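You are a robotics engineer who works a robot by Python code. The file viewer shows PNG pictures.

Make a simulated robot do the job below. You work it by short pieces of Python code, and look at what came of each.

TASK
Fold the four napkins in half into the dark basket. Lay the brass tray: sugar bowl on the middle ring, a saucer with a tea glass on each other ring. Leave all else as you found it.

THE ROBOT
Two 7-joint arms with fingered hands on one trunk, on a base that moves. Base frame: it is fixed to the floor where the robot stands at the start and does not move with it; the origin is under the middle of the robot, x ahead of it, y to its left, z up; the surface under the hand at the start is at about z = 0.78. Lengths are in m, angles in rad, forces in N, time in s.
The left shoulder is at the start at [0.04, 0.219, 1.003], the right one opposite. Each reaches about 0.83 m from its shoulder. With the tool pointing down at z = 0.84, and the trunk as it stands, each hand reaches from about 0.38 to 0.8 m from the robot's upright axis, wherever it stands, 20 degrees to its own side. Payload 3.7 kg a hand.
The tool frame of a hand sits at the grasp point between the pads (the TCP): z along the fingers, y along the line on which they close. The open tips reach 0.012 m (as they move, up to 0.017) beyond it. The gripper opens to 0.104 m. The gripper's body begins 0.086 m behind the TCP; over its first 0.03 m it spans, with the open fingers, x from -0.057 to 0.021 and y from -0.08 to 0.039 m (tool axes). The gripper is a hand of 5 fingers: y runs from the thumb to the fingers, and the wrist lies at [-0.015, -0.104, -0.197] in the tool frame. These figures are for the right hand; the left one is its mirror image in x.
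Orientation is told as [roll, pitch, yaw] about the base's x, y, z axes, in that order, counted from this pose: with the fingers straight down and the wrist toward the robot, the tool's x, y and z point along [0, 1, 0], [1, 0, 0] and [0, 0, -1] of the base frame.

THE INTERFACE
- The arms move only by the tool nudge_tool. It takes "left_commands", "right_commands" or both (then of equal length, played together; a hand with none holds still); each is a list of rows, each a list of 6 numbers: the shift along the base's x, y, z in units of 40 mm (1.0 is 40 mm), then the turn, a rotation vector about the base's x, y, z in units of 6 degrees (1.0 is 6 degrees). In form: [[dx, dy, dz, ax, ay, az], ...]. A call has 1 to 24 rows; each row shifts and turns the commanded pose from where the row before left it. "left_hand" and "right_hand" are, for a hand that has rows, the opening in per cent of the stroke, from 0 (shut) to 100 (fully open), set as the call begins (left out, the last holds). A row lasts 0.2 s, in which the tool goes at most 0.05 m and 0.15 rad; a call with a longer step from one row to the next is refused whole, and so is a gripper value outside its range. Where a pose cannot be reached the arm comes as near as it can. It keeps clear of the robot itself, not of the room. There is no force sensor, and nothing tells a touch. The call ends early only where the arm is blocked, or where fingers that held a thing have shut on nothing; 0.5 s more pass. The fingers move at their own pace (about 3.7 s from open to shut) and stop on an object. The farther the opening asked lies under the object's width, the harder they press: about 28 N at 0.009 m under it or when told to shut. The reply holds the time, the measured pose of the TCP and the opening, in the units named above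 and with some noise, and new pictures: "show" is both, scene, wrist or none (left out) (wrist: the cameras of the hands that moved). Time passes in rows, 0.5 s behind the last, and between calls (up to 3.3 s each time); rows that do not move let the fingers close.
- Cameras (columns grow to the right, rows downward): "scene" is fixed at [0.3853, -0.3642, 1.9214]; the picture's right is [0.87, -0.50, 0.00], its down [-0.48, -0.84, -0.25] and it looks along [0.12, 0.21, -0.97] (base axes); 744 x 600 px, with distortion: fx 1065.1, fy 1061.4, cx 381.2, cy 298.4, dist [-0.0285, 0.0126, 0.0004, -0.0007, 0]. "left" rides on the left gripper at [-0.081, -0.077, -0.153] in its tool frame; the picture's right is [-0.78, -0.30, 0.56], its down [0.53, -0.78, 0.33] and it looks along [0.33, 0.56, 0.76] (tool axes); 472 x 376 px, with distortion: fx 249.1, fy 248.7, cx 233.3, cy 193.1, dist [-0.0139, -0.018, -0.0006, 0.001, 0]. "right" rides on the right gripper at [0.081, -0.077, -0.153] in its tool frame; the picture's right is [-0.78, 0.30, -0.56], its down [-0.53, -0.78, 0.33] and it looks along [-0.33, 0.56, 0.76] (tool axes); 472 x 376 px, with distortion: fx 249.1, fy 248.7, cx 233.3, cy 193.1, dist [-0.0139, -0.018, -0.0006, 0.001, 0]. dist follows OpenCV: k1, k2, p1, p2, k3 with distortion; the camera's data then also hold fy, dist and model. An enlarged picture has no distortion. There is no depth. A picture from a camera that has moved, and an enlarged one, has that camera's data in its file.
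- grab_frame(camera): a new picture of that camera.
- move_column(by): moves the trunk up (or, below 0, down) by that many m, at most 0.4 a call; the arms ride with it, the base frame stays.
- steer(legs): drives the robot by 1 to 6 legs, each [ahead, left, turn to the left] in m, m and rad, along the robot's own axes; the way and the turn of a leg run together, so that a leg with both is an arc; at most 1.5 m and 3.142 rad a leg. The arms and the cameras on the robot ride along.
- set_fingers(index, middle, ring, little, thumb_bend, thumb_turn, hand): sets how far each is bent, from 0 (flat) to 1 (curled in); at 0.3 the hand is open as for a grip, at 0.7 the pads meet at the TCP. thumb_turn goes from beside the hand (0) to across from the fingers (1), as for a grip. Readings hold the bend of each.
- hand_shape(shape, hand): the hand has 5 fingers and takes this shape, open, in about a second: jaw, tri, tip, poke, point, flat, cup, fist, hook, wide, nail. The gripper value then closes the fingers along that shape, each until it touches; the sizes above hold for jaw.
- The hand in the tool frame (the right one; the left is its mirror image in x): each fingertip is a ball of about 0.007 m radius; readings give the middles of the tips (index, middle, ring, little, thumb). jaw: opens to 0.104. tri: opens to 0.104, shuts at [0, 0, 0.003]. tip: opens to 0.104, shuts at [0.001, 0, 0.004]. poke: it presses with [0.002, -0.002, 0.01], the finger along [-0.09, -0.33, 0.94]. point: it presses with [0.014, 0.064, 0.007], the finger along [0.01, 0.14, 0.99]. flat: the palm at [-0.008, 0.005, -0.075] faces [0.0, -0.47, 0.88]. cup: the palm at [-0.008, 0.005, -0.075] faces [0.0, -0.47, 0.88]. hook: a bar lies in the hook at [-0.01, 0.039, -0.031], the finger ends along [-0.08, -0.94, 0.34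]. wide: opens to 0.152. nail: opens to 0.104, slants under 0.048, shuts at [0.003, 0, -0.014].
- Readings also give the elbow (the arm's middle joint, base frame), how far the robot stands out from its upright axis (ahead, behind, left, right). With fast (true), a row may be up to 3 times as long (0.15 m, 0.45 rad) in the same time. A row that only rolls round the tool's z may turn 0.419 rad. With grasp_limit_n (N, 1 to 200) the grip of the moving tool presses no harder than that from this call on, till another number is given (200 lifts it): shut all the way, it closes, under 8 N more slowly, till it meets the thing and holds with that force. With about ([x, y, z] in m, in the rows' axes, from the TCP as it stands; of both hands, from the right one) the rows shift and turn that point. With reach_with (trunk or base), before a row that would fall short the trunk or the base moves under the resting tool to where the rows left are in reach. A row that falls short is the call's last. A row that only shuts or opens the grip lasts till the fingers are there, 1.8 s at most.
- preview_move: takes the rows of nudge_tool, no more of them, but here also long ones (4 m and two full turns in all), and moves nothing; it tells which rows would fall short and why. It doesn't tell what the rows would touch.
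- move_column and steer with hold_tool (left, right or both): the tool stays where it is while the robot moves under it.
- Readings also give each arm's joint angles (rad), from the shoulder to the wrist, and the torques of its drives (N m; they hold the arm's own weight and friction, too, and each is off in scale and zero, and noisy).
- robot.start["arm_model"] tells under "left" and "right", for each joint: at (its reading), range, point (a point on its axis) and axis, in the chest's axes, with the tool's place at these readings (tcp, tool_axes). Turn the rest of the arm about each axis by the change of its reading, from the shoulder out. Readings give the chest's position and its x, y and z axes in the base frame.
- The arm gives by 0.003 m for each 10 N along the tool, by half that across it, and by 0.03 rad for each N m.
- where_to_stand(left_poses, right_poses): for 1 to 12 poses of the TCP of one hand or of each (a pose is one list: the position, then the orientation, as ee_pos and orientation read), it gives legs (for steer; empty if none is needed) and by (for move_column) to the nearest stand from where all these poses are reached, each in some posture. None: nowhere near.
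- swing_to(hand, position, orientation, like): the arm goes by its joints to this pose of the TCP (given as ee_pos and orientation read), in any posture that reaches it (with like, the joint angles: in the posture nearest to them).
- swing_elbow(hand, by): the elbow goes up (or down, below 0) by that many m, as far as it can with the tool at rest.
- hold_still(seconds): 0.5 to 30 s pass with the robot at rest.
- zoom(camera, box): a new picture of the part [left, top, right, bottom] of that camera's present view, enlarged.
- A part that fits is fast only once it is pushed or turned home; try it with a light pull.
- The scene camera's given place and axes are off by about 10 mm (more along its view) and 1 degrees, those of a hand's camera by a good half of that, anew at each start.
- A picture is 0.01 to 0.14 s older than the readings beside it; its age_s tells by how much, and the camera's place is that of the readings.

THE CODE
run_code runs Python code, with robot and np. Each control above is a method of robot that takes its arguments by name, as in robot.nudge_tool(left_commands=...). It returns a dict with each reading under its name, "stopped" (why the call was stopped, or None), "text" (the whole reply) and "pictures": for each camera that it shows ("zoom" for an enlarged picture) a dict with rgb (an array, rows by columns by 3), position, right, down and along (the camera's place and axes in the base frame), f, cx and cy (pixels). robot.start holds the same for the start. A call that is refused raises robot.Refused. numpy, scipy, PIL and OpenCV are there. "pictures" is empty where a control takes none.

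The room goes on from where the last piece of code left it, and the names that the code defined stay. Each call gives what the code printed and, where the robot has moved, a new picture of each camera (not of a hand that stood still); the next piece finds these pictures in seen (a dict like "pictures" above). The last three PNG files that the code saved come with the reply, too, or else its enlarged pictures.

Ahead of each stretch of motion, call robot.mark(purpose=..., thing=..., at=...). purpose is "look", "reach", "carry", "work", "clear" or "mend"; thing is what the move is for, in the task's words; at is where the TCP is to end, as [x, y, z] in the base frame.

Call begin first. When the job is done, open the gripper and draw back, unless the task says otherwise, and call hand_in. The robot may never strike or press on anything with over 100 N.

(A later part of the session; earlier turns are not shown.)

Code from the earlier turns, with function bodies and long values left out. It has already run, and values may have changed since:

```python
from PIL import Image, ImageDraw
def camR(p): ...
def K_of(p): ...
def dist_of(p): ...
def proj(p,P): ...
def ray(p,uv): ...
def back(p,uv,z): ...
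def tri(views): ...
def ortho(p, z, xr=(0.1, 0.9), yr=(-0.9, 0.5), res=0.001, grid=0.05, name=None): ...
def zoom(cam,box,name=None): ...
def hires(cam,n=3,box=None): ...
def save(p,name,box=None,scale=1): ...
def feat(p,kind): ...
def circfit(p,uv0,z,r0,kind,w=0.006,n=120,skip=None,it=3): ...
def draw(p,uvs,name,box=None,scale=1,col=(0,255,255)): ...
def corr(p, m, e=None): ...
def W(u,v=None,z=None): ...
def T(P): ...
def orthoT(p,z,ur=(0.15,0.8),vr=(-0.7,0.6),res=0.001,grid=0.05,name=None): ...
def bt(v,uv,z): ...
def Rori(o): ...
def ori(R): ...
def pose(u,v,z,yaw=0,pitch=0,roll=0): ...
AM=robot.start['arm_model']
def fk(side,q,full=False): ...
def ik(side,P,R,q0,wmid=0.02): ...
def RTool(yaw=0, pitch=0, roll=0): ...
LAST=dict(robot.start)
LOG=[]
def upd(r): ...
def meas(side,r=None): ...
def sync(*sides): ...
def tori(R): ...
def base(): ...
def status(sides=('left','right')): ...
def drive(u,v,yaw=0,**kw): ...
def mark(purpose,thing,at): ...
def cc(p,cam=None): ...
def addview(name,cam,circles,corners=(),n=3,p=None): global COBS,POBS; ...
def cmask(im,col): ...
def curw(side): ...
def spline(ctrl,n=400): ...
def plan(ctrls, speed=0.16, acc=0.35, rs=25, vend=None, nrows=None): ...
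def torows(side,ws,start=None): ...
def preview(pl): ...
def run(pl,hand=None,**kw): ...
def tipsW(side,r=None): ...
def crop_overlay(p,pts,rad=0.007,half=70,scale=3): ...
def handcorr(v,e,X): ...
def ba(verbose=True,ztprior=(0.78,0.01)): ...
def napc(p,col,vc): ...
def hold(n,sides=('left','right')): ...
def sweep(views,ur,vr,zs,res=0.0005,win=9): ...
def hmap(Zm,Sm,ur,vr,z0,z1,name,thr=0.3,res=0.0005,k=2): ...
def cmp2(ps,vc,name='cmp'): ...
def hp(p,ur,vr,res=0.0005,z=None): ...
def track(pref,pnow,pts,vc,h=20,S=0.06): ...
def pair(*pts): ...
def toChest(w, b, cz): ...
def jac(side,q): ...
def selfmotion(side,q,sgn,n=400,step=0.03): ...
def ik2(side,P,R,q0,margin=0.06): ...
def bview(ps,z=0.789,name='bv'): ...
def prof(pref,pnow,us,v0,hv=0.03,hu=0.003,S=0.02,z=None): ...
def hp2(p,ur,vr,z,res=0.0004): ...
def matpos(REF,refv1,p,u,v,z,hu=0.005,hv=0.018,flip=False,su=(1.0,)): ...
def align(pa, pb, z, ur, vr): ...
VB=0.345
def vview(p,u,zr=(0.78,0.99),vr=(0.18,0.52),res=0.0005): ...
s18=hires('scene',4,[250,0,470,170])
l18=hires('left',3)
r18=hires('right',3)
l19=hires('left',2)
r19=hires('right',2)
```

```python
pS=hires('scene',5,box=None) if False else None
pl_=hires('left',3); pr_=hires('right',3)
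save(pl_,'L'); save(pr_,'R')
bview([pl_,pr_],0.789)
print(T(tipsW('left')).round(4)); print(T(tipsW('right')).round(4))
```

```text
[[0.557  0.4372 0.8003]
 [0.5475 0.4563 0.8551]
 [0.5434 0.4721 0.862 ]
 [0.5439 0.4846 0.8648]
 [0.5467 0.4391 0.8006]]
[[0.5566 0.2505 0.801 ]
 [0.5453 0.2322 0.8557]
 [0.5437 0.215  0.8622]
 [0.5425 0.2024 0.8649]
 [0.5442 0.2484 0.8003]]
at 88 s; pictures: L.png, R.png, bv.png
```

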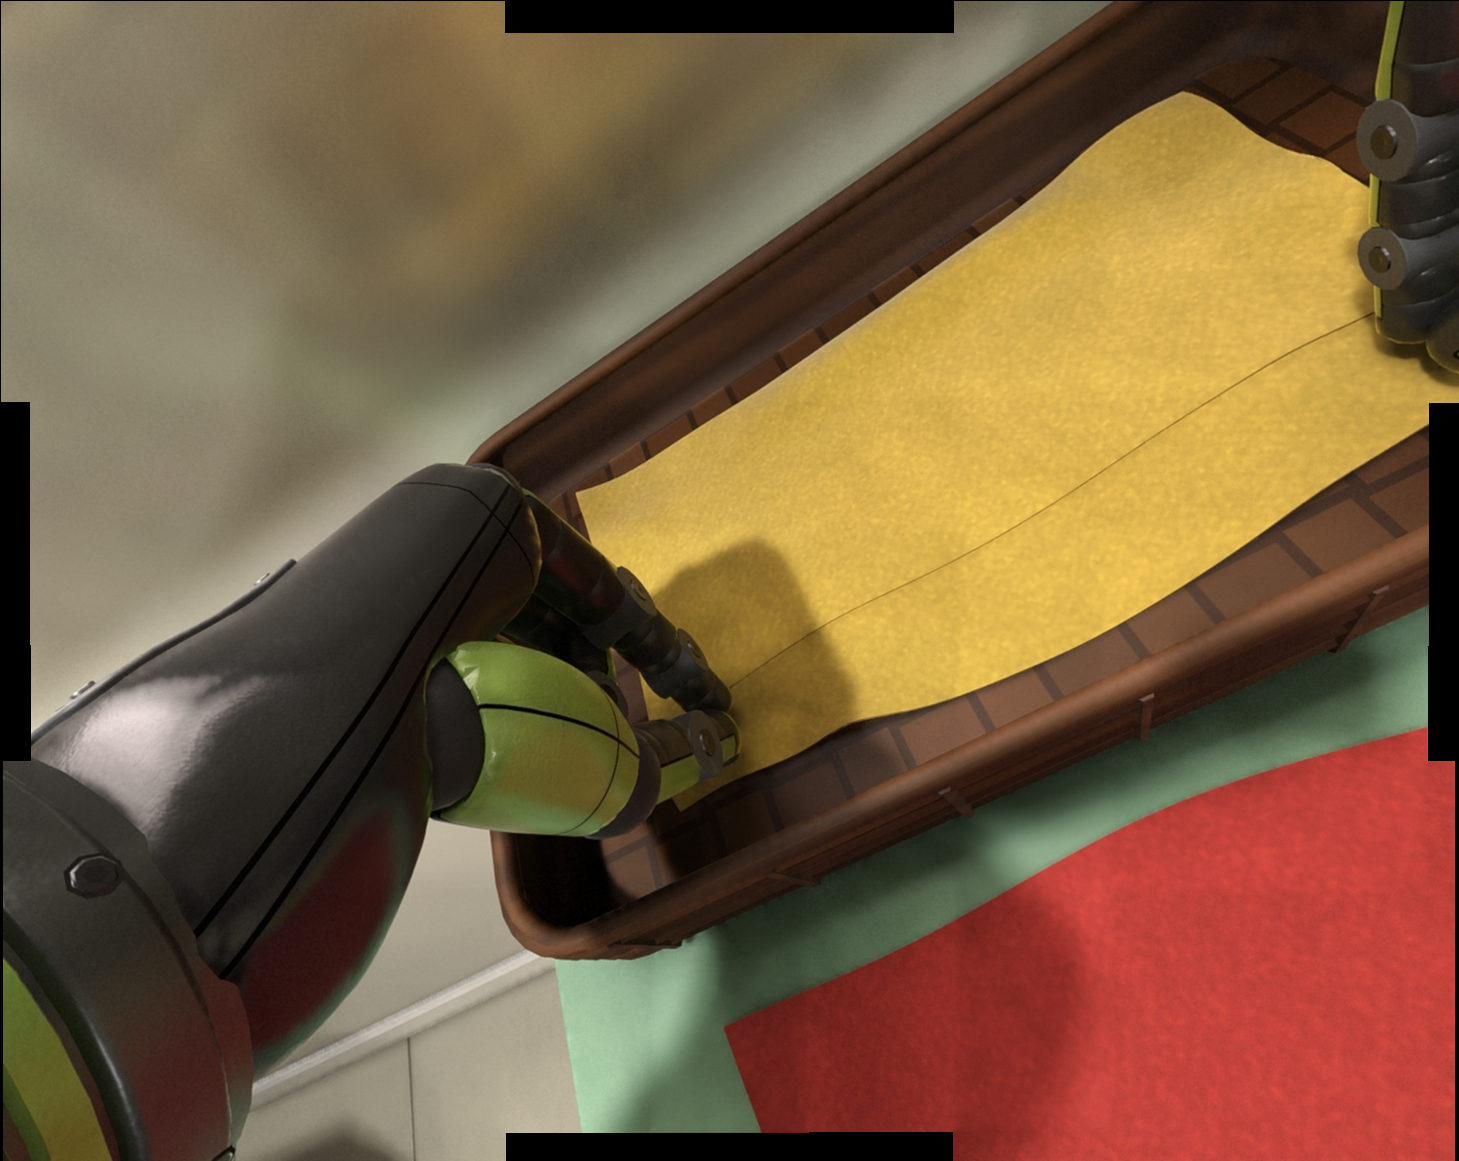

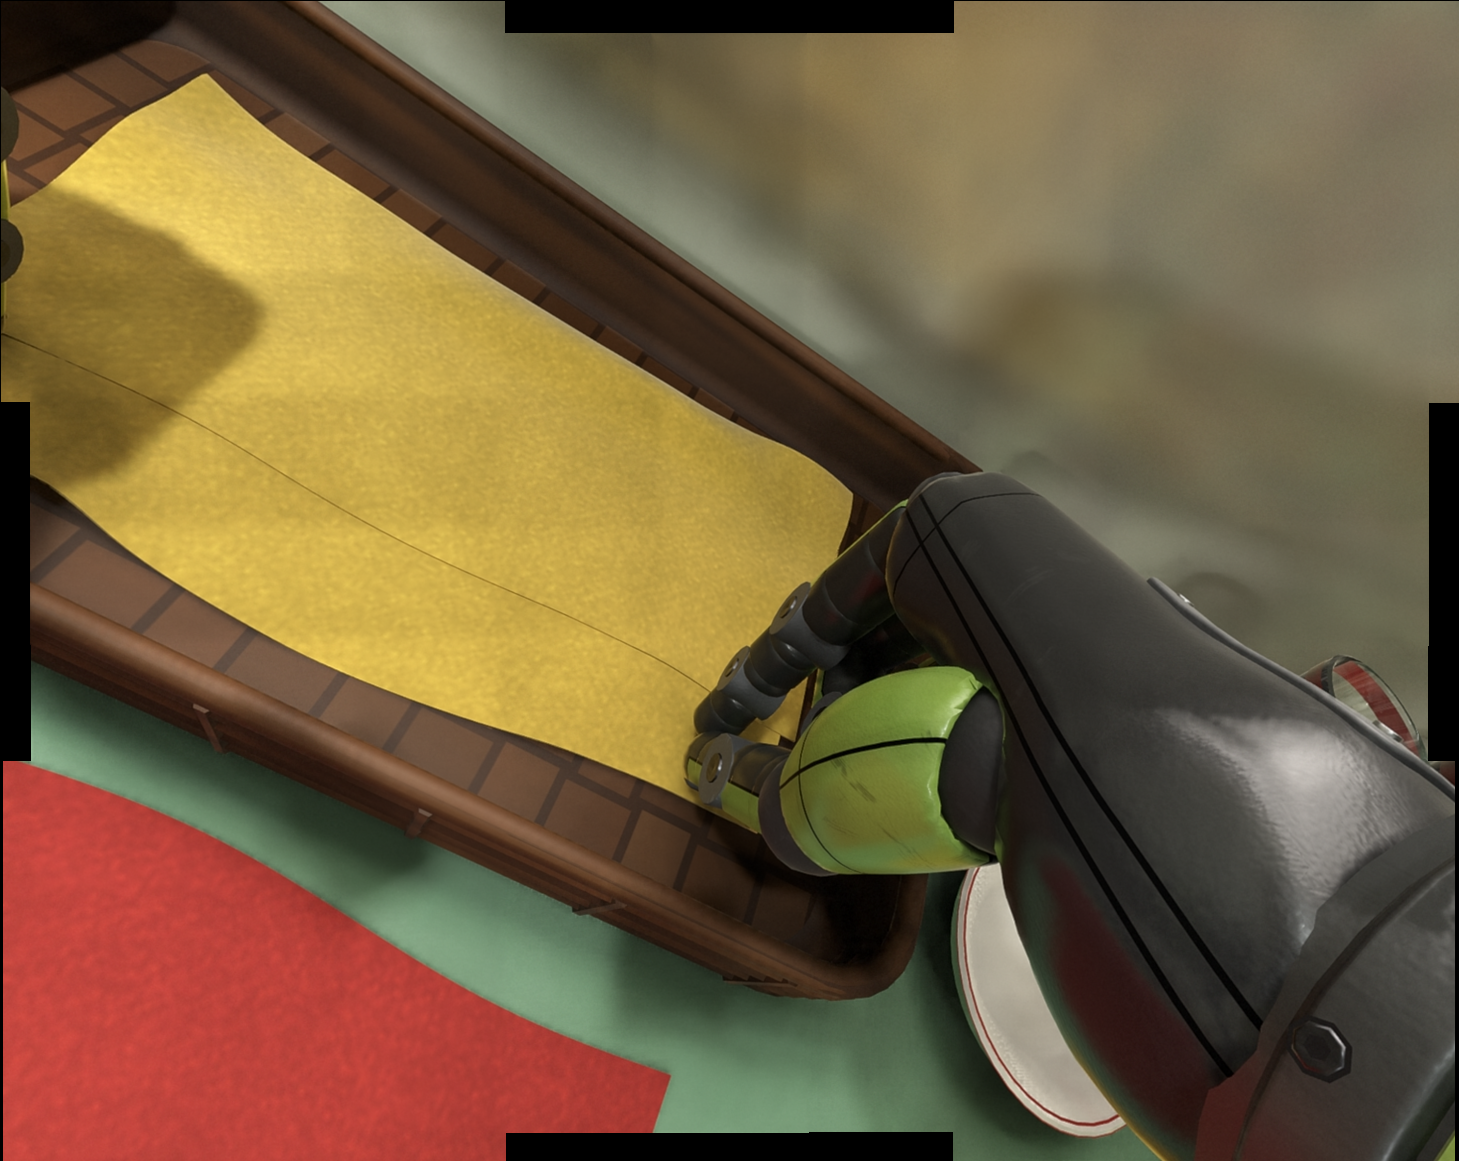

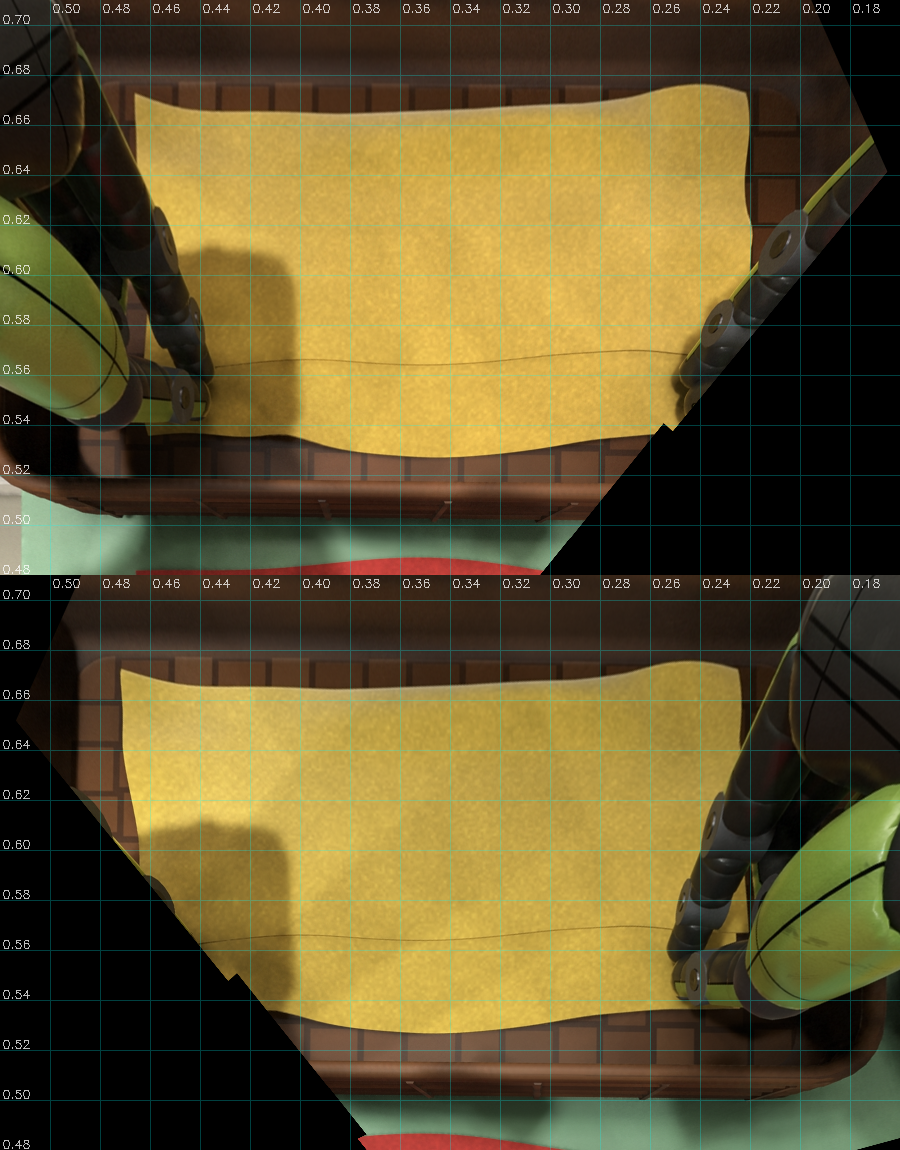

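```python
mark('mend','yellow napkin',(0.574,0.345,0.797))
pl=plan({'left':[(0.5475,0.441,0.803,0,1,-8),(0.5475,0.441,0.797,0,1,-8)],'right':[(0.5515,0.249,0.803,0,1,8),(0.5515,0.249,0.797,0,1,8)]},speed=0.03,acc=0.1)
r=run(pl); status()
print(T(tipsW('left')).round(4)[[0,4]]); print(T(tipsW('right')).round(4)[[0,4]])
pl_=hires('left',3); pr_=hires('right',3)
bview([pl_,pr_],0.789)
zoom('left',[190,190,290,270],'zl'); zoom('right',[180,195,280,275],'zr')
```

```text
t 89.2 stopped None base [-0.0039  0.3793 16.097 ] chest z 1.0023
  left [0.5479 0.4397 0.7954] ypr [-0.1  0.7 -8. ] open 0.0 meas-cmd mm [ 0.4 -1.3 -1.6] 
     q [1.522, 0.173, -1.552, 1.463, 0.993, -1.141, 1.175] tau [16.87, -0.89, 5.82, 0.13, -0.44, 0.43, -0.03] elbow [0.27 0.72 0.99]
  right [0.5515 0.2486 0.797 ] ypr [-0.1  0.8  8.4] open 0.0 meas-cmd mm [ 0.  -0.4  0. ] 
     q [-0.759, 2.269, 0.463, 2.054, 1.03, -0.726, 1.705] tau [13.25, 4.19, 3.96, -2.03, -0.38, -0.03, 0.01] elbow [ 0.31 -0.01  1.14]
[[0.5431 0.4352 0.7956]
 [0.5541 0.4449 0.7971]]
[[0.5566 0.2512 0.7929]
 [0.5474 0.2475 0.795 ]]
at 89 s; pictures: scene, right, left, bv.png, zl.png, zr.png
```

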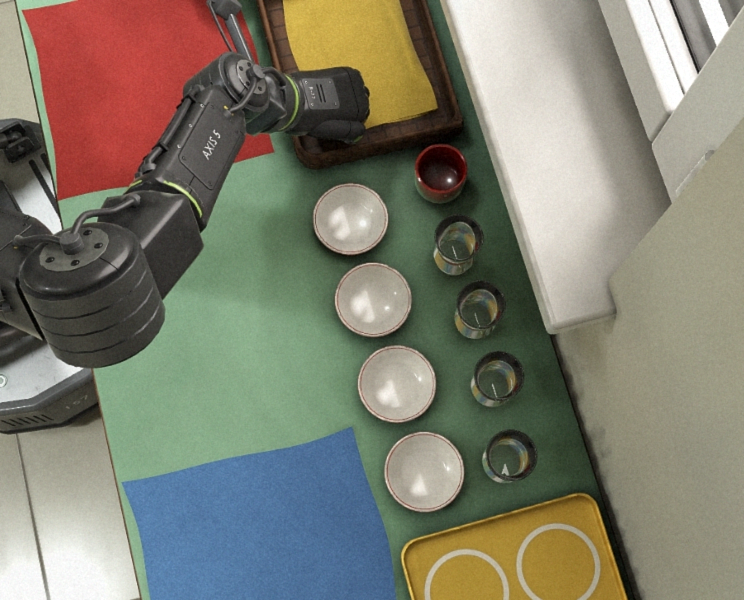

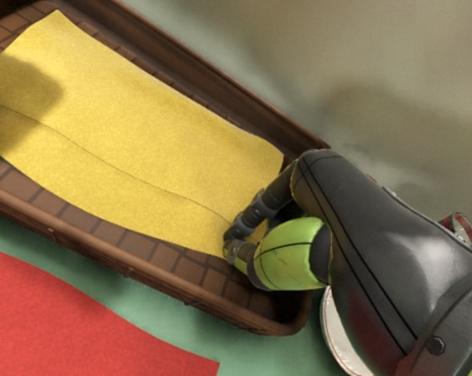

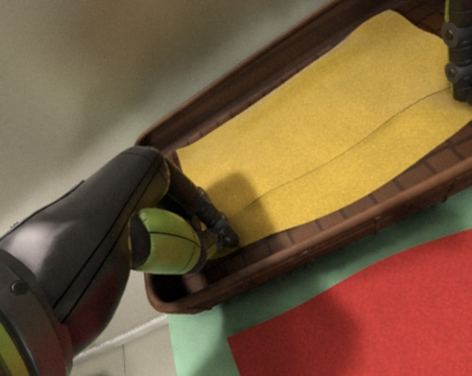

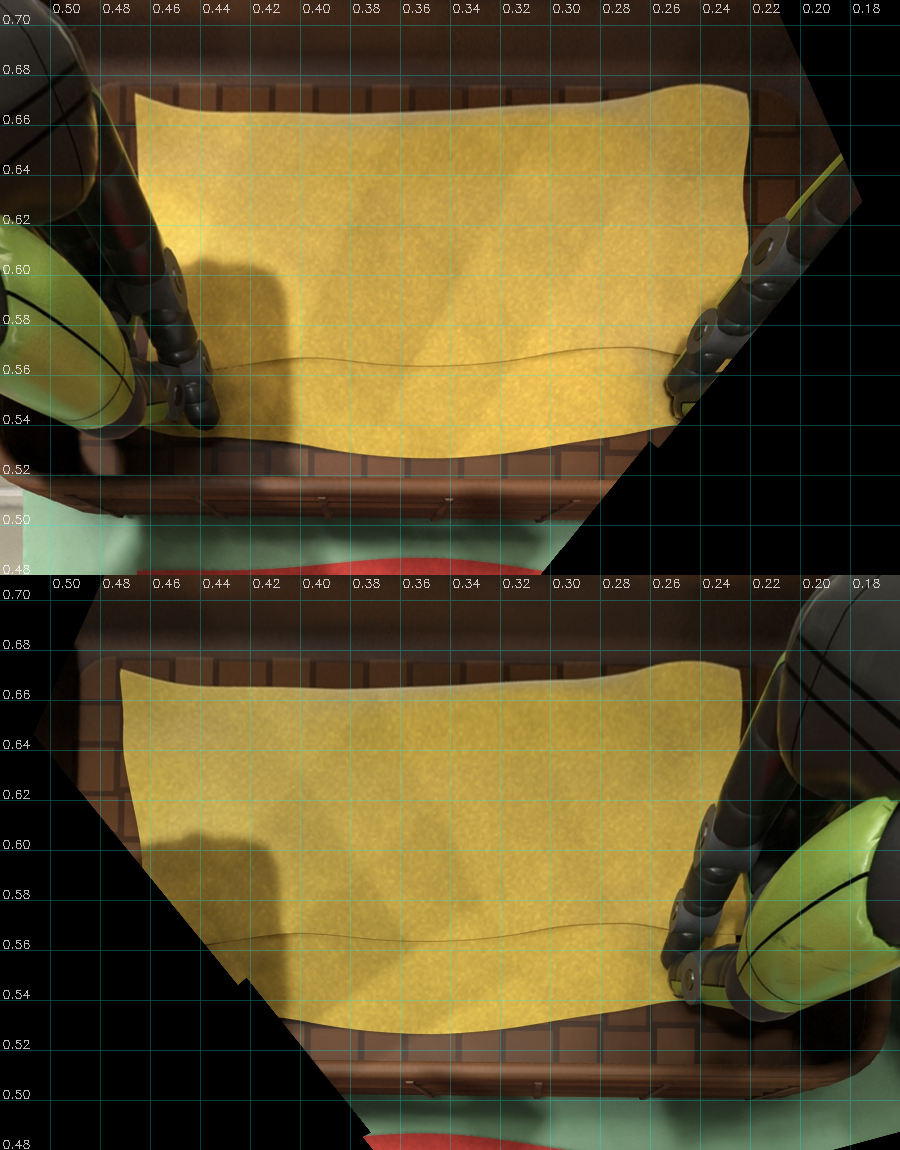

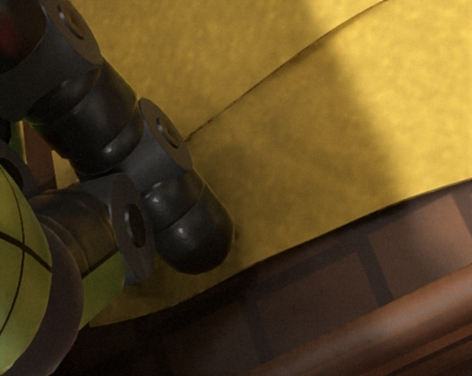

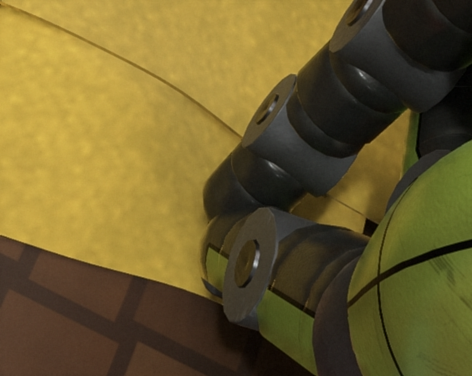

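```python
pl=plan({'left':[(0.5485,0.441,0.802,0,1,-8)]},speed=0.03,acc=0.1)
pl={'left':np.vstack([pl['left'],np.tile(pl['left'][-1],(3,1))])}
r=run(pl,hand={'left':4}); status()
print(T(tipsW('left')).round(4)[[0,4]]); print(T(tipsW('right')).round(4)[[0,4]])
zoom('left',[190,190,290,270],'zl')
```

```text
t 90.9 stopped None base [-0.0038  0.3793 16.097 ] chest z 1.0023
  left [0.549  0.4392 0.8001] ypr [-0.1  0.7 -8. ] open 0.007 meas-cmd mm [ 0.5 -1.8 -1.9] 
     q [1.529, 0.171, -1.546, 1.457, 1.0, -1.147, 1.168] tau [17.57, -0.05, 5.81, 0.56, -0.47, 0.37, 0.02] elbow [0.27 0.72 0.99]
  right [0.5516 0.2485 0.7971] ypr [-0.1  0.9  8.4] open 0.0 meas-cmd mm [ 0.1 -0.5  0.1] 
     q [-0.759, 2.269, 0.463, 2.054, 1.03, -0.726, 1.705] tau [13.52, 3.31, 3.87, -2.01, -0.41, -0.01, 0.01] elbow [ 0.31 -0.01  1.14]
[[0.559  0.4366 0.7968]
 [0.538  0.4394 0.7975]]
[[0.5566 0.2511 0.793 ]
 [0.5483 0.2473 0.794 ]]
at 91 s; pictures: scene, left, zl.png
```

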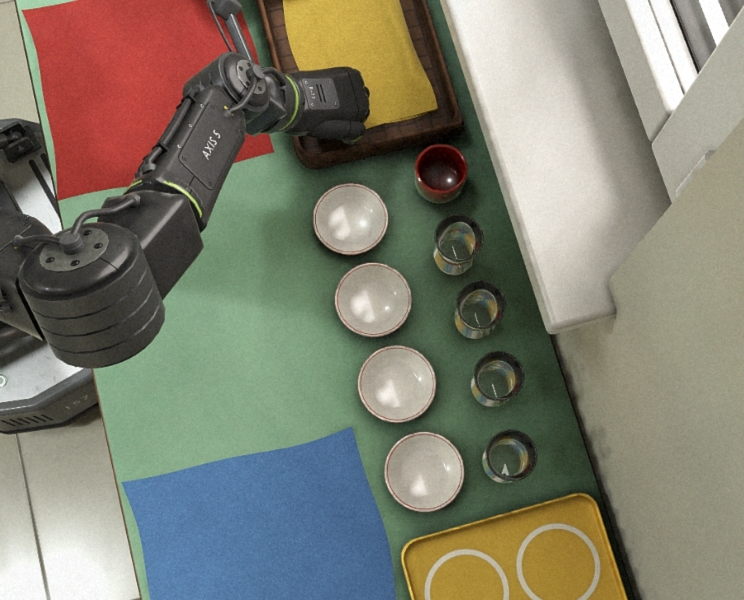

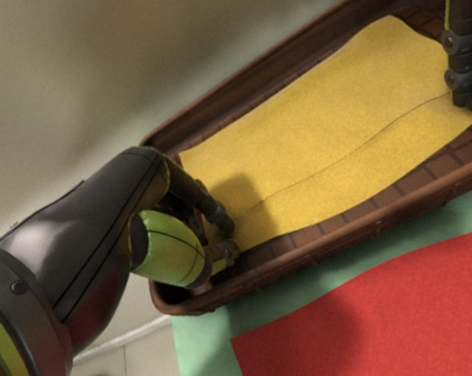

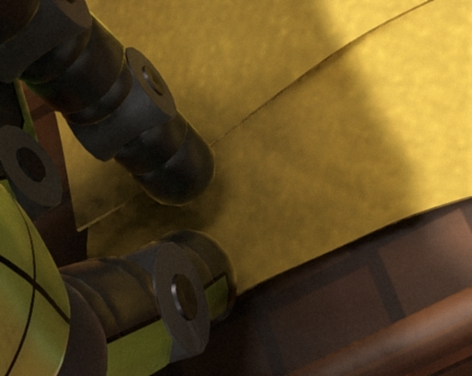

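```python
for r in LOG:
    for s in ('left','right'):
        ft=np.array(r[s+'_fingertips'])
        if ft[1,2]<-0.03: print(r['time'],s[0],r[s+'_opening'],'idx',ft[0],'th',ft[4],'z',round(r[s+'_ee_pos'][2],4))
```

```text
16.6 l 0.0913 idx [0.0005 0.0582 0.0018] th [ 0.0009 -0.06    0.0007] z 0.789
16.6 r 0.0924 idx [0.0001 0.0588 0.002 ] th [-0.0009 -0.0602  0.0009] z 0.7899
18.4 l 0.0319 idx [-0.0028  0.0089 -0.0004] th [-0.0014 -0.0187  0.0008] z 0.7907
18.4 r 0.022 idx [ 0.0022  0.0041 -0.0013] th [ 0.0012 -0.0118  0.0004] z 0.7906
21.0 l 0.0933 idx [-0.0004  0.0594  0.0016] th [ 0.0003 -0.062   0.0013] z 0.7893
21.0 r 0.1041 idx [0.0002 0.0583 0.0017] th [-0.0001 -0.0619  0.001 ] z 0.7894
28.3 l 0.1001 idx [0.     0.0532 0.0042] th [-0.0006 -0.0599  0.0016] z 0.8073
28.3 r 0.0909 idx [-0.0007  0.0582  0.0021] th [ 0.0004 -0.059   0.0011] z 0.8067
31.0 l 0.0759 idx [0.0001 0.0462 0.0039] th [-0.0001 -0.0469  0.0027] z 0.807
31.0 r 0.0785 idx [-0.0002  0.0459  0.0035] th [ 0.     -0.0467  0.0033] z 0.8062
32.3 l 0.0761 idx [0.     0.0472 0.0042] th [ 0.0001 -0.0477  0.0025] z 0.7914
32.3 r 0.0781 idx [-0.0002  0.0459  0.0035] th [-0.0014 -0.0476  0.0029] z 0.7919
35.8 l 0.0301 idx [-0.0009  0.0133  0.0015] th [-0.0005 -0.0281  0.003 ] z 0.792
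35.8 r 0.0339 idx [0.0006 0.016  0.0017] th [-0.0003 -0.0267  0.0034] z 0.7925
39.0 l 0.0046 idx [-0.0023  0.0027  0.0031] th [-0.0007 -0.0121  0.0018] z 0.7921
39.0 r 0.0097 idx [0.0041 0.0041 0.0024] th [ 0.0012 -0.0097  0.0022] z 0.7916
42.4 l 0.0024 idx [-0.0023  0.0027  0.0031] th [ 0.     -0.0126  0.0029] z 0.9327
42.4 r 0.0044 idx [0.0017 0.0055 0.0037] th [-0.0013 -0.0085  0.003 ] z 0.9334
51.1 l 0.0024 idx [-0.0023  0.0027  0.0031] th [ 0.     -0.0126  0.0029] z 0.8034
51.1 r 0.0046 idx [0.0017 0.0055 0.0037] th [-0.0013 -0.0085  0.003 ] z 0.8041
52.4 l 0.0233 idx [-0.0001  0.0179  0.004 ] th [-0.0003 -0.0192  0.0021] z 0.8039
52.4 r 0.0209 idx [-0.0002  0.018   0.0042] th [-0.0008 -0.0188  0.0034] z 0.804
54.2 l 0.0068 idx [-0.0018  0.0048  0.003 ] th [ 0.0016 -0.0108  0.0015] z 0.803
54.2 r 0.0055 idx [0.0002 0.0075 0.004 ] th [ 0.001  -0.0091  0.0028] z 0.8035
55.7 l 0.0251 idx [0.001  0.0203 0.0033] th [ 0.0002 -0.0202  0.0026] z 0.8032
55.7 r 0.022 idx [-0.0003  0.0179  0.0041] th [ 0.0005 -0.0185  0.0029] z 0.8032
58.6 l 0.0246 idx [0.0007 0.0182 0.004 ] th [ 0.0002 -0.0202  0.0026] z 0.8978
58.6 r 0.022 idx [-0.0003  0.0179  0.0041] th [ 0.0005 -0.0185  0.0029] z 0.899
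61.4 l 0.0246 idx [0.0007 0.0182 0.004 ] th [ 0.0002 -0.0202  0.0026] z 0.8015
61.4 r 0.022 idx [-0.0003  0.0179  0.0041] th [ 0.0005 -0.0185  0.0029] z 0.8014
64.3 l 0.0 idx [-0.0011  0.0045  0.0048] th [-0.0005 -0.0079  0.004 ] z 0.8027
64.3 r 0.0 idx [0.0021 0.0047 0.0043] th [ 0.     -0.0084  0.0038] z 0.8013
65.6 l 0.0 idx [-0.0011  0.0045  0.0048] th [-0.0005 -0.0079  0.004 ] z 0.8307
65.6 r 0.0 idx [0.0021 0.0047 0.0043] th [ 0.     -0.0084  0.0038] z 0.8306
69.1 l 0.0 idx [-0.0011  0.0045  0.0048] th [-0.0005 -0.0079  0.004 ] z 0.9705
69.1 r 0.0 idx [0.0021 0.0047 0.0043] th [-0.0002 -0.0066  0.0034] z 0.9703
71.7 l 0.0 idx [-0.0011  0.0045  0.0048] th [-0.0005 -0.0079  0.004 ] z 0.9704
71.7 r 0.0 idx [0.0021 0.0047 0.0043] th [-0.0002 -0.0066  0.0034] z 0.9702
77.5 l 0.0 idx [-0.0011  0.0045  0.0048] th [-0.0005 -0.0079  0.004 ] z 0.8051
77.5 r 0.0 idx [0.0021 0.0047 0.0043] th [-0.0002 -0.0066  0.0034] z 0.8052
79.4 l 0.0218 idx [-0.0002  0.016   0.0039] th [-0.0005 -0.0185  0.0032] z 0.8063
79.4 r 0.0211 idx [-0.0001  0.0176  0.0034] th [ 0.0002 -0.0173  0.0034] z 0.8064
81.5 l 0.0218 idx [-0.0002  0.016   0.0039] th [-0.0005 -0.0185  0.0032] z 0.7982
81.5 r 0.0209 idx [0.0006 0.0161 0.0042] th [ 0.0003 -0.0173  0.0029] z 0.7985
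82.6 l 0.0191 idx [-0.0003  0.0157  0.0037] th [ 0.     -0.016   0.0041] z 0.7981
82.6 r 0.02 idx [0.0011 0.0163 0.0044] th [ 0.0003 -0.0155  0.0025] z 0.7983
84.0 l 0.0194 idx [-0.0003  0.0157  0.0037] th [ 0.0001 -0.0176  0.0034] z 0.7984
84.0 r 0.0209 idx [0.0011 0.0163 0.0044] th [ 0.0001 -0.0166  0.0032] z 0.7981
85.8 l 0.0185 idx [-0.0003  0.0157  0.0037] th [ 0.0004 -0.0173  0.0031] z 0.8036
85.8 r 0.0198 idx [0.0011 0.0163 0.0044] th [-0.0005 -0.0179  0.0033] z 0.8039
87.9 l 0.0 idx [-0.0018  0.0055  0.0041] th [ 0.     -0.0048  0.0034] z 0.804
87.9 r 0.0 idx [0.0022 0.0063 0.0035] th [ 0.     -0.0062  0.0038] z 0.8041
89.2 l 0.0 idx [-0.0044 -0.0048  0.0004] th [ 0.005   0.0062 -0.0023] z 0.7954
89.2 r 0.0 idx [0.0019 0.005  0.0045] th [-0.0014 -0.0042  0.0018] z 0.797
90.9 l 0.007 idx [-0.0021  0.01    0.0038] th [ 0.0005 -0.011   0.0024] z 0.8001
90.9 r 0.0 idx [0.0019 0.005  0.0045] th [-0.0017 -0.0033  0.0028] z 0.7971
at 91 s; pictures: none, as the robot has not moved
```

```python
pl=plan({'left':[(0.551,0.441,0.797,0,5,-8)],'right':[(0.5505,0.249,0.7975,0,5,8)]},nrows=2)
r=run(pl); status()
print(T(tipsW('left')).round(4)[[0,4]]); print(T(tipsW('right')).round(4)[[0,4]])
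n=7
L=np.array([[np.interp(i,[0,5.5,n],[0.551,0.567,0.567]),0.441,0.797,0,np.interp(i,[0,3,n],[5,3.3,2.5]),-8] for i in range(1,n+1)])
Rr=np.array([[np.interp(i,[0,7],[0.5505,0.570]),0.249,0.797,0,np.interp(i,[0,2,4,n],[5,4.5,3.3,2.5]),8] for i in range(1,n+1)])
r=run({'left':L,'right':Rr},hand=35); status()
print(T(tipsW('left')).round(4)[[0,4]]); print(T(tipsW('right')).round(4)[[0,4]])
pl_=hires('left',3); pr_=hires('right',3)
save(pl_,'L'); save(pr_,'R')
bview([pl_,pr_],0.789)
```

```text
t 91.8 stopped None base [-0.0039  0.3793 16.097 ] chest z 1.0023
  left [0.5506 0.4392 0.7969] ypr [-0.1  5.  -8.2] open 0.0055 meas-cmd mm [-0.4 -1.8 -0.1] 
     q [1.51, 0.194, -1.562, 1.517, 0.892, -1.115, 1.237] tau [15.34, -0.56, 5.02, -0.05, -0.46, 0.18, -0.03] elbow [0.26 0.73 0.98]
  right [0.5499 0.2482 0.7971] ypr [-0.1  4.5  8.1] open 0.0 meas-cmd mm [-0.6 -0.8 -0.4] 
     q [-0.773, 2.239, 0.476, 2.105, 0.885, -0.777, 1.799] tau [13.5, 3.76, 3.76, -1.43, -0.29, -0.01, -0.02] elbow [ 0.31 -0.01  1.14]
[[0.5545 0.4371 0.7945]
 [0.5421 0.4387 0.7945]]
[[0.5552 0.2507 0.7933]
 [0.548  0.2467 0.7944]]
t 93.7 stopped None base [-0.0039  0.3794 16.097 ] chest z 1.0027
  left [0.568  0.4401 0.7977] ypr [ 0.2  2.6 -8.1] open 0.035 meas-cmd mm [ 1.  -0.9  0.7] 
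     q [1.513, 0.145, -1.545, 1.386, 0.97, -1.103, 1.14] tau [15.84, -1.42, 4.08, 0.43, 0.11, -0.13, -0.14] elbow [0.27 0.71 0.99]
  right [0.5687 0.2493 0.7993] ypr [0.1 1.8 8.5] open 0.0407 meas-cmd mm [-1.3  0.3  2.3] 
     q [-0.784, 2.292, 0.471, 1.993, 1.04, -0.693, 1.684] tau [11.74, 3.73, 2.69, -2.45, -0.48, -0.06, -0.06] elbow [0.32 0.   1.14]
[[0.5932 0.4401 0.7949]
 [0.5439 0.4391 0.795 ]]
[[0.5935 0.2501 0.796 ]
 [0.5357 0.2499 0.7947]]
at 94 s; pictures: scene, right, left, L.png, R.png, bv.png
```

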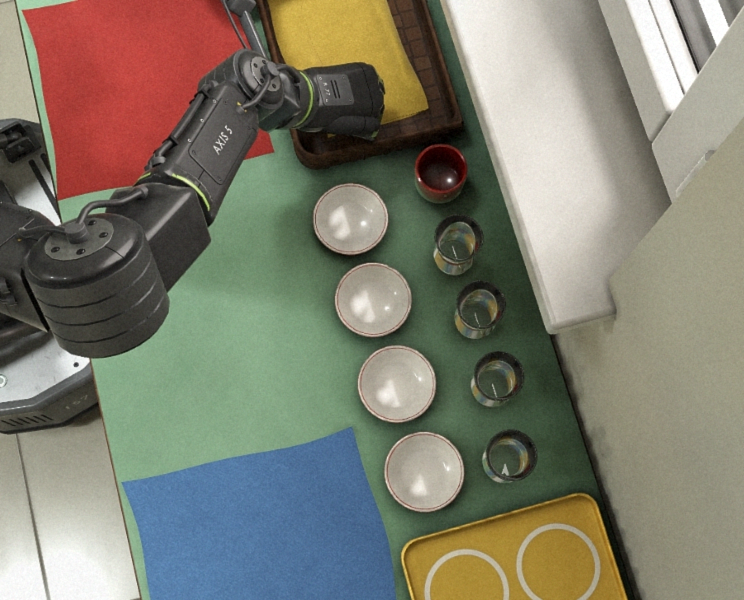

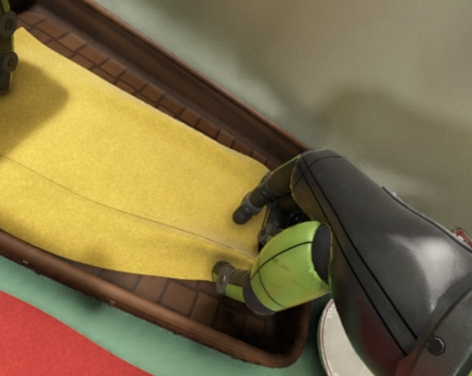

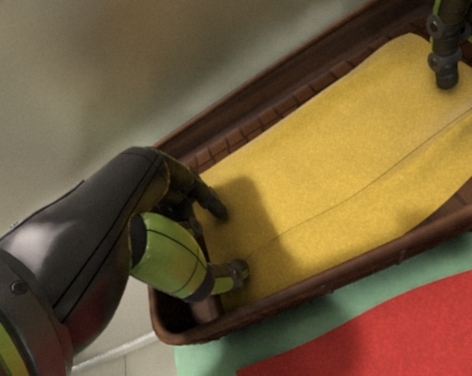

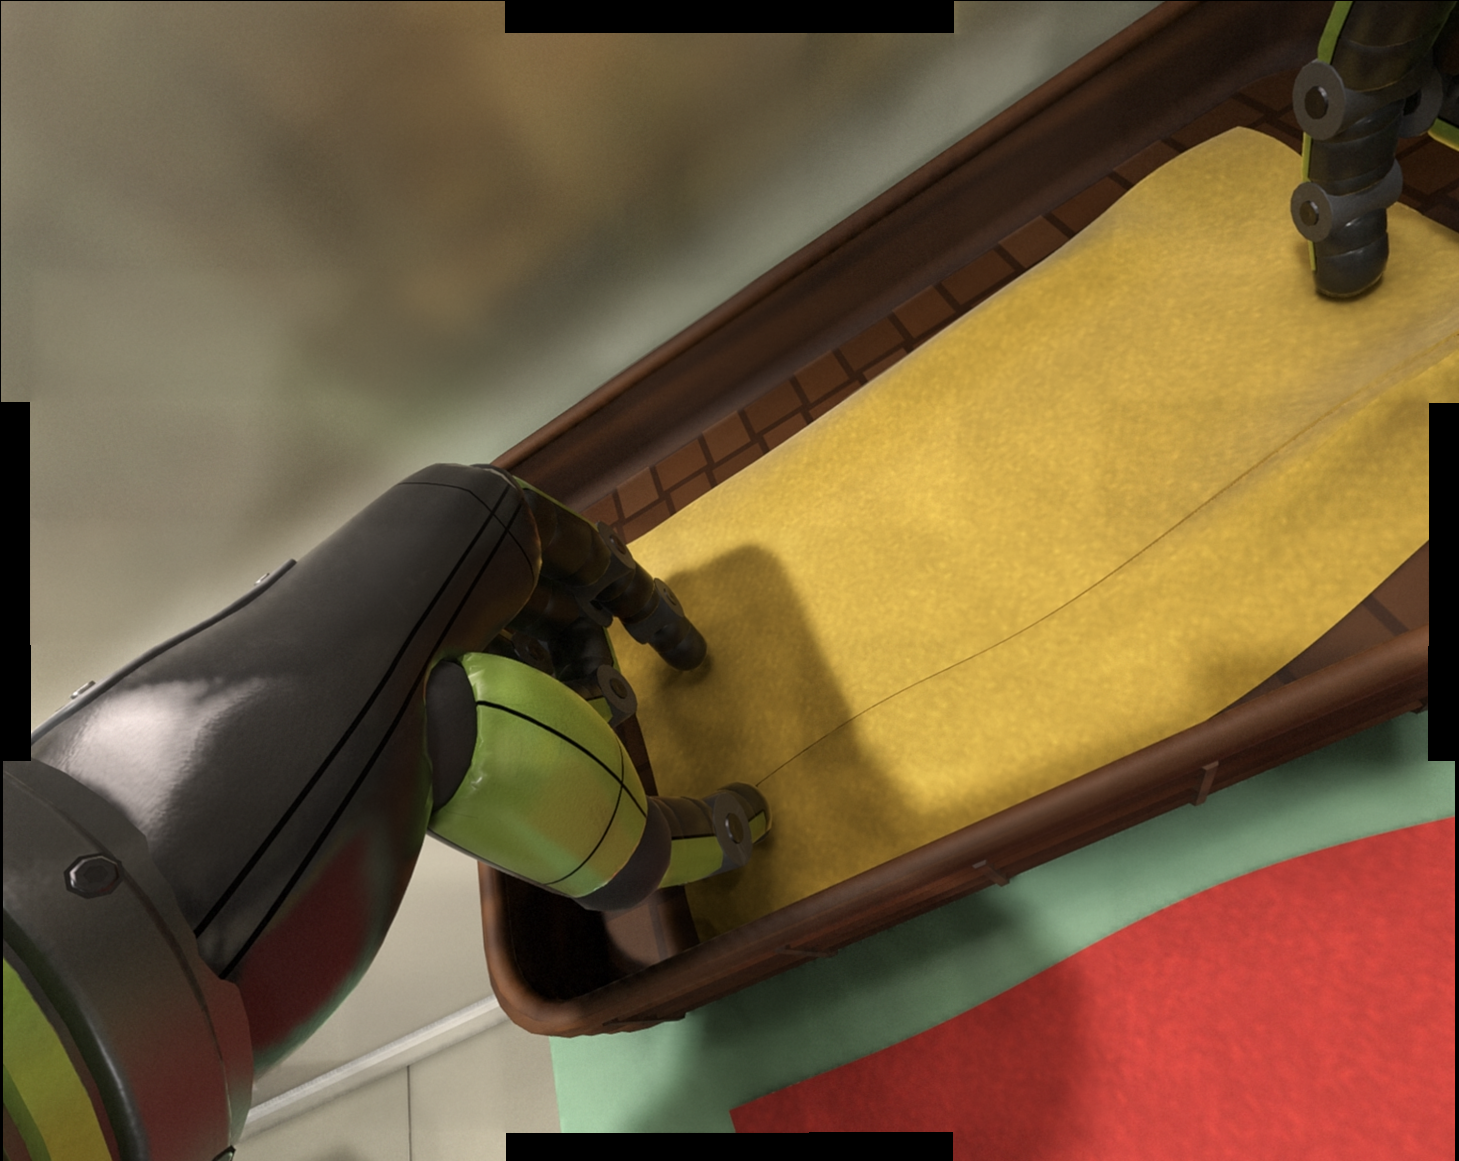

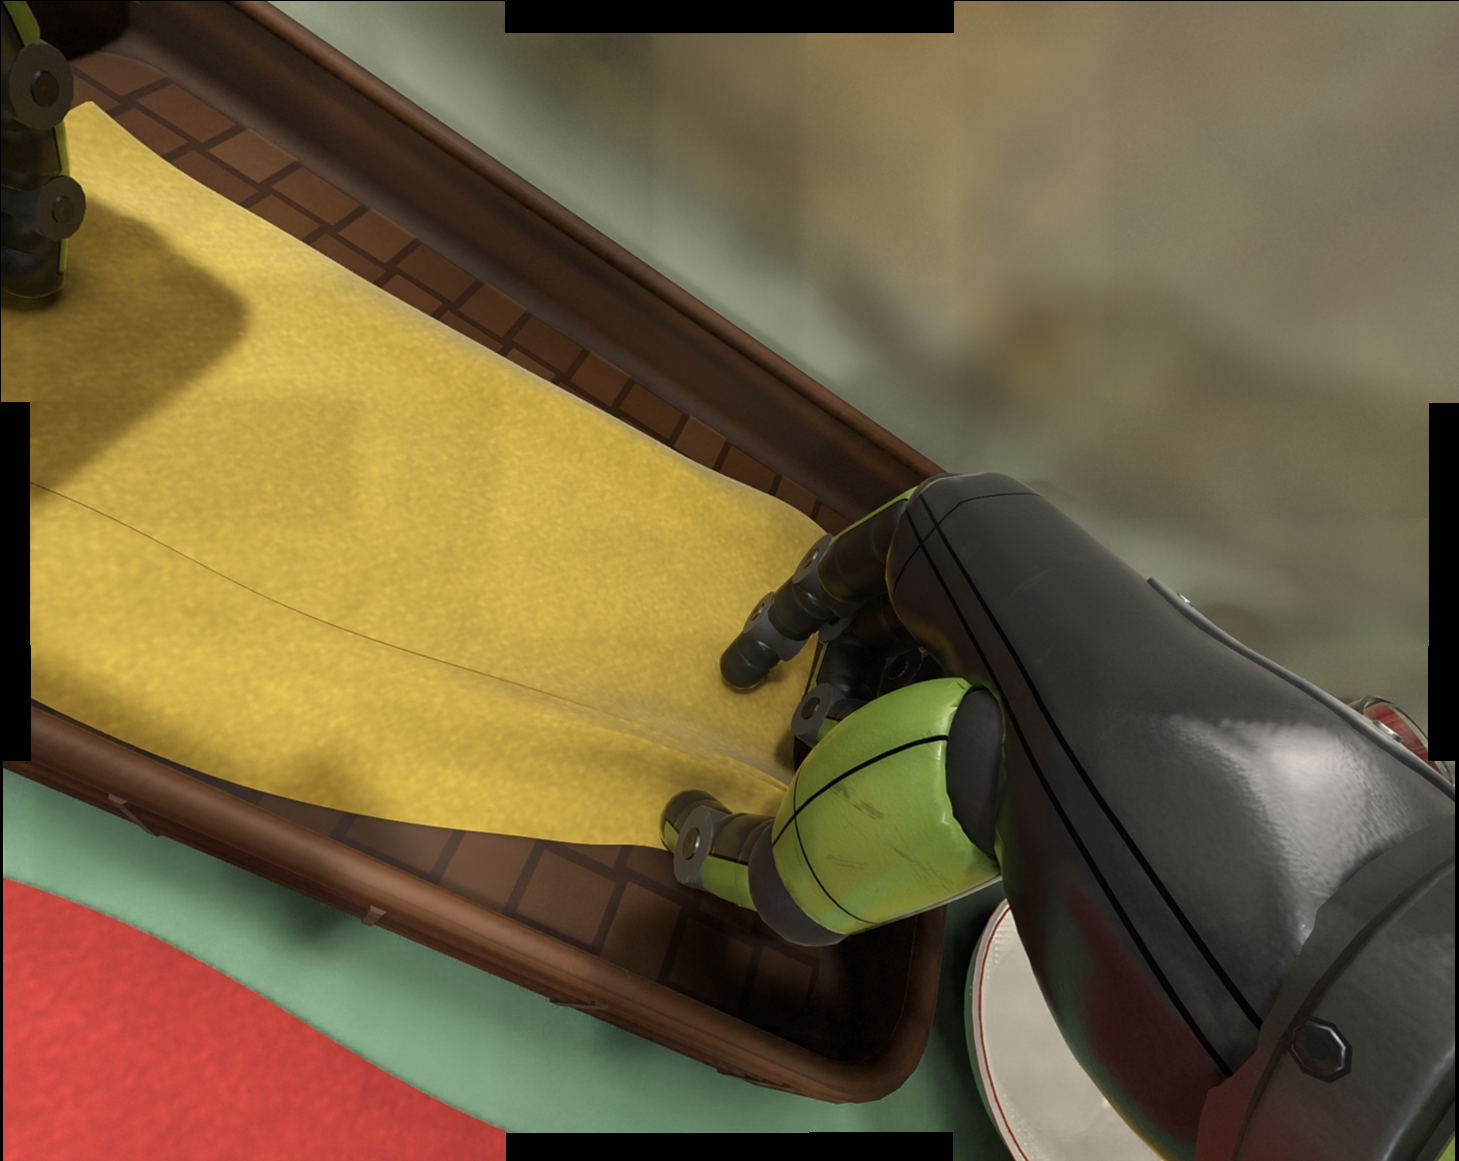

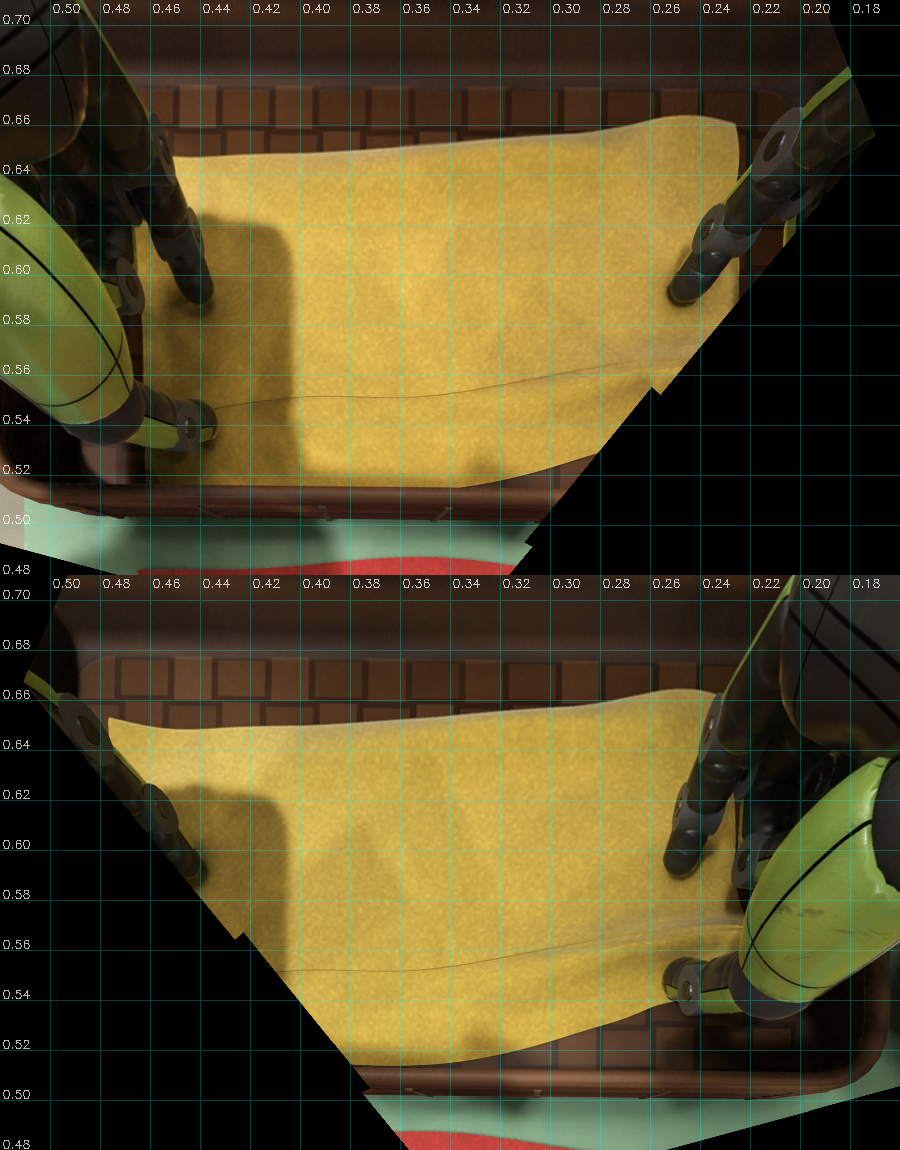

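```python
print(T(tipsW('left')).round(4)); print(T(tipsW('right')).round(4))
am=robot.start['arm_model']
for s in am: print(s,[ (j['range']) for j in am[s]['joints']] if 'joints' in am[s] else am[s].keys())
```

```text
[[0.5932 0.4401 0.7949]
 [0.5618 0.4549 0.8435]
 [0.5581 0.4727 0.8483]
 [0.5575 0.484  0.8545]
 [0.5439 0.4391 0.795 ]]
[[0.5935 0.2501 0.796 ]
 [0.563  0.2336 0.8448]
 [0.5605 0.216  0.8489]
 [0.5588 0.2037 0.8558]
 [0.5357 0.2499 0.7947]]
left dict_keys(['at', 'range', 'point', 'axis', 'slides', 'tcp', 'tool_axes'])
right dict_keys(['at', 'range', 'point', 'axis', 'slides', 'tcp', 'tool_axes'])
at 94 s; pictures: none, as the robot has not moved
```

```python
for s in AM: print(s,np.array(AM[s]['range']).round(2).tolist())
b=base(); cz=LAST['chest position'][2]
def trace(side,ws,b=None,cz=None,q0=None,verbose=True):
    b=base() if b is None else b; cz=cz or LAST['chest position'][2]
    q=np.array(LAST[side+'_joint angles']) if q0 is None else np.array(q0); out=[]
    for w in ws:
        P,R=toChest(w,b,cz); q,e=ik2(side,P,R,q); out.append((q,e))
        if verbose: print(side[0],np.round(w,3),'err %.4f'%e,q.round(2))
    return out
print(toChest(curw('left'),b,cz)[0], fk('left',LAST['left_joint angles'])[0])
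for Y in (90,70):
  for s,sg in (('left',1),('right',-1)):
    ws=[(0.55,0.345+sg*0.09,0.82,-sg*Y/2,0,-sg*4),(0.53,0.345+sg*0.085,0.797,-sg*Y,0,0),(0.53,0.345+sg*0.07,0.92,-sg*Y,0,sg*10),(0.525,0.345+sg*0.07,1.04,-sg*Y,0,sg*25),(0.59,0.345+sg*0.07,0.97,-sg*Y,0,sg*35),(0.655,0.345+sg*0.07,0.90,-sg*Y,0,sg*40),(0.6,0.345+sg*0.07,0.84,-sg*Y,0,sg*20),(0.545,0.345+sg*0.07,0.8,-sg*Y,0,0)]
    trace(s,ws)
```

```text
left [[-1.15, 2.97], [-0.4, 2.57], [-2.57, 2.57], [0.03, 2.51], [-2.86, 2.86], [-2.01, 2.01], [-3.0, 3.0]]
right [[-1.15, 2.97], [-0.4, 2.57], [-2.57, 2.57], [0.03, 2.51], [-2.86, 2.86], [-2.01, 2.01], [-3.0, 3.0]]
[ 0.5656 -0.0991 -0.2057] [ 0.5665 -0.0959 -0.2036]
l [  0.55    0.435   0.82  -45.      0.     -4.   ] err 0.0000 [ 1.6   0.14 -1.57  1.18  1.69 -0.94 -0.04]
l [  0.53    0.43    0.797 -90.      0.      0.   ] err 0.0000 [ 1.52 -0.01 -1.5   0.8   2.06 -1.28 -1.12]
l [  0.53    0.415   0.92  -90.      0.     10.   ] err 0.0000 [ 1.7   0.04 -1.37  0.98  1.98 -1.28 -0.96]
l [  0.525   0.415   1.04  -90.      0.     25.   ] err 0.0000 [ 1.85  0.1  -1.24  1.12  1.86 -1.27 -0.89]
l [  0.59    0.415   0.97  -90.      0.     35.   ] err 0.0000 [ 1.71  0.08 -1.31  1.1   1.72 -1.03 -1.05]
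l [  0.655   0.415   0.9   -90.      0.     40.   ] err 0.0000 [ 1.57 -0.05 -1.31  0.81  1.7  -0.89 -1.34]
l [  0.6     0.415   0.84  -90.      0.     20.   ] err 0.0000 [ 1.53 -0.07 -1.33  0.76  1.8  -1.12 -1.23]
l [  0.545   0.415   0.8   -90.      0.      0.   ] err 0.0000 [ 1.49 -0.14 -1.34  0.61  1.91 -1.37 -1.17]
r [ 0.55   0.255  0.82  45.     0.     4.   ] err 0.0000 [-0.69  2.26  0.36  1.83  2.18 -0.41 -0.1 ]
r [ 0.53   0.26   0.797 90.     0.     0.   ] err 0.0000 [-0.91  2.26  0.54  1.61  2.71 -0.79 -1.31]
r [  0.53    0.275   0.92   90.      0.    -10.   ] err 0.0000 [-0.59  2.27  0.53  1.7   2.62 -0.84 -1.14]
r [  0.525   0.275   1.04   90.      0.    -25.   ] err 0.0000 [-0.3   2.28  0.55  1.74  2.53 -0.87 -1.05]
r [  0.59    0.275   0.97   90.      0.    -35.   ] err 0.0000 [-0.45  2.3   0.45  1.77  2.48 -0.52 -1.23]
r [  0.655   0.275   0.9    90.      0.    -40.   ] err 0.0000 [-0.75  2.32  0.5   1.62  2.58 -0.33 -1.5 ]
r [  0.6     0.275   0.84   90.      0.    -20.   ] err 0.0000 [-0.83  2.33  0.5   1.6   2.69 -0.56 -1.43]
r [ 0.545  0.275  0.8   90.     0.     0.   ] err 0.0000 [-0.94  2.34  0.54  1.54  2.8  -0.8  -1.35]
l [  0.55    0.435   0.82  -35.      0.     -4.   ] err 0.0000 [ 1.58  0.16 -1.55  1.26  1.49 -0.95  0.26]
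l [  0.53    0.43    0.797 -70.      0.      0.   ] err 0.0000 [ 1.53  0.12 -1.53  1.1   1.88 -1.03 -0.62]
l [  0.53    0.415   0.92  -70.      0.     10.   ] err 0.0000 [ 1.71  0.11 -1.4   1.2   1.75 -1.14 -0.46]
l [  0.525   0.415   1.04  -70.      0.     25.   ] err 0.0000 [ 1.91  0.11 -1.31  1.26  1.64 -1.21 -0.41]
l [  0.59    0.415   0.97  -70.      0.     35.   ] err 0.0000 [ 1.78  0.07 -1.42  1.23  1.41 -0.99 -0.46]
l [  0.655   0.415   0.9   -70.      0.     40.   ] err 0.0000 [ 1.64 -0.04 -1.49  0.98  1.33 -0.8  -0.62]
l [  0.6     0.415   0.84  -70.      0.     20.   ] err 0.0000 [ 1.55  0.   -1.43  1.01  1.54 -0.96 -0.64]
l [  0.545   0.415   0.8   -70.      0.      0.   ] err 0.0000 [ 1.46  0.02 -1.37  0.97  1.73 -1.14 -0.64]
r [ 0.55   0.255  0.82  35.     0.     4.   ] err 0.0000 [-0.65  2.29  0.33  1.9   1.82 -0.38  0.42]
r [ 0.53   0.26   0.797 70.     0.     0.   ] err 0.0000 [-0.8   2.22  0.45  1.78  2.49 -0.53 -0.83]
r [  0.53    0.275   0.92   70.      0.    -10.   ] err 0.0000 [-0.48  2.28  0.46  1.85  2.34 -0.65 -0.58]
r [  0.525   0.275   1.04   70.      0.    -25.   ] err 0.0000 [-0.23  2.35  0.52  1.86  2.21 -0.77 -0.46]
r [  0.59    0.275   0.97   70.      0.    -35.   ] err 0.0000 [-0.36  2.48  0.33  1.88  1.94 -0.37 -0.35]
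r [  0.655   0.275   0.9    70.      0.    -40.   ] err 0.0000 [-0.69  2.45  0.44  1.75  1.36 -0.29  0.04]
r [  0.6     0.275   0.84   70.      0.    -20.   ] err 0.0000 [-0.78  2.33  0.5   1.75  2.02 -0.39 -0.5 ]
r [ 0.545  0.275  0.8   70.     0.     0.   ] err 0.0000 [-0.92  2.21  0.61  1.71  2.38 -0.59 -0.73]
at 94 s; pictures: none, as the robot has not moved
```

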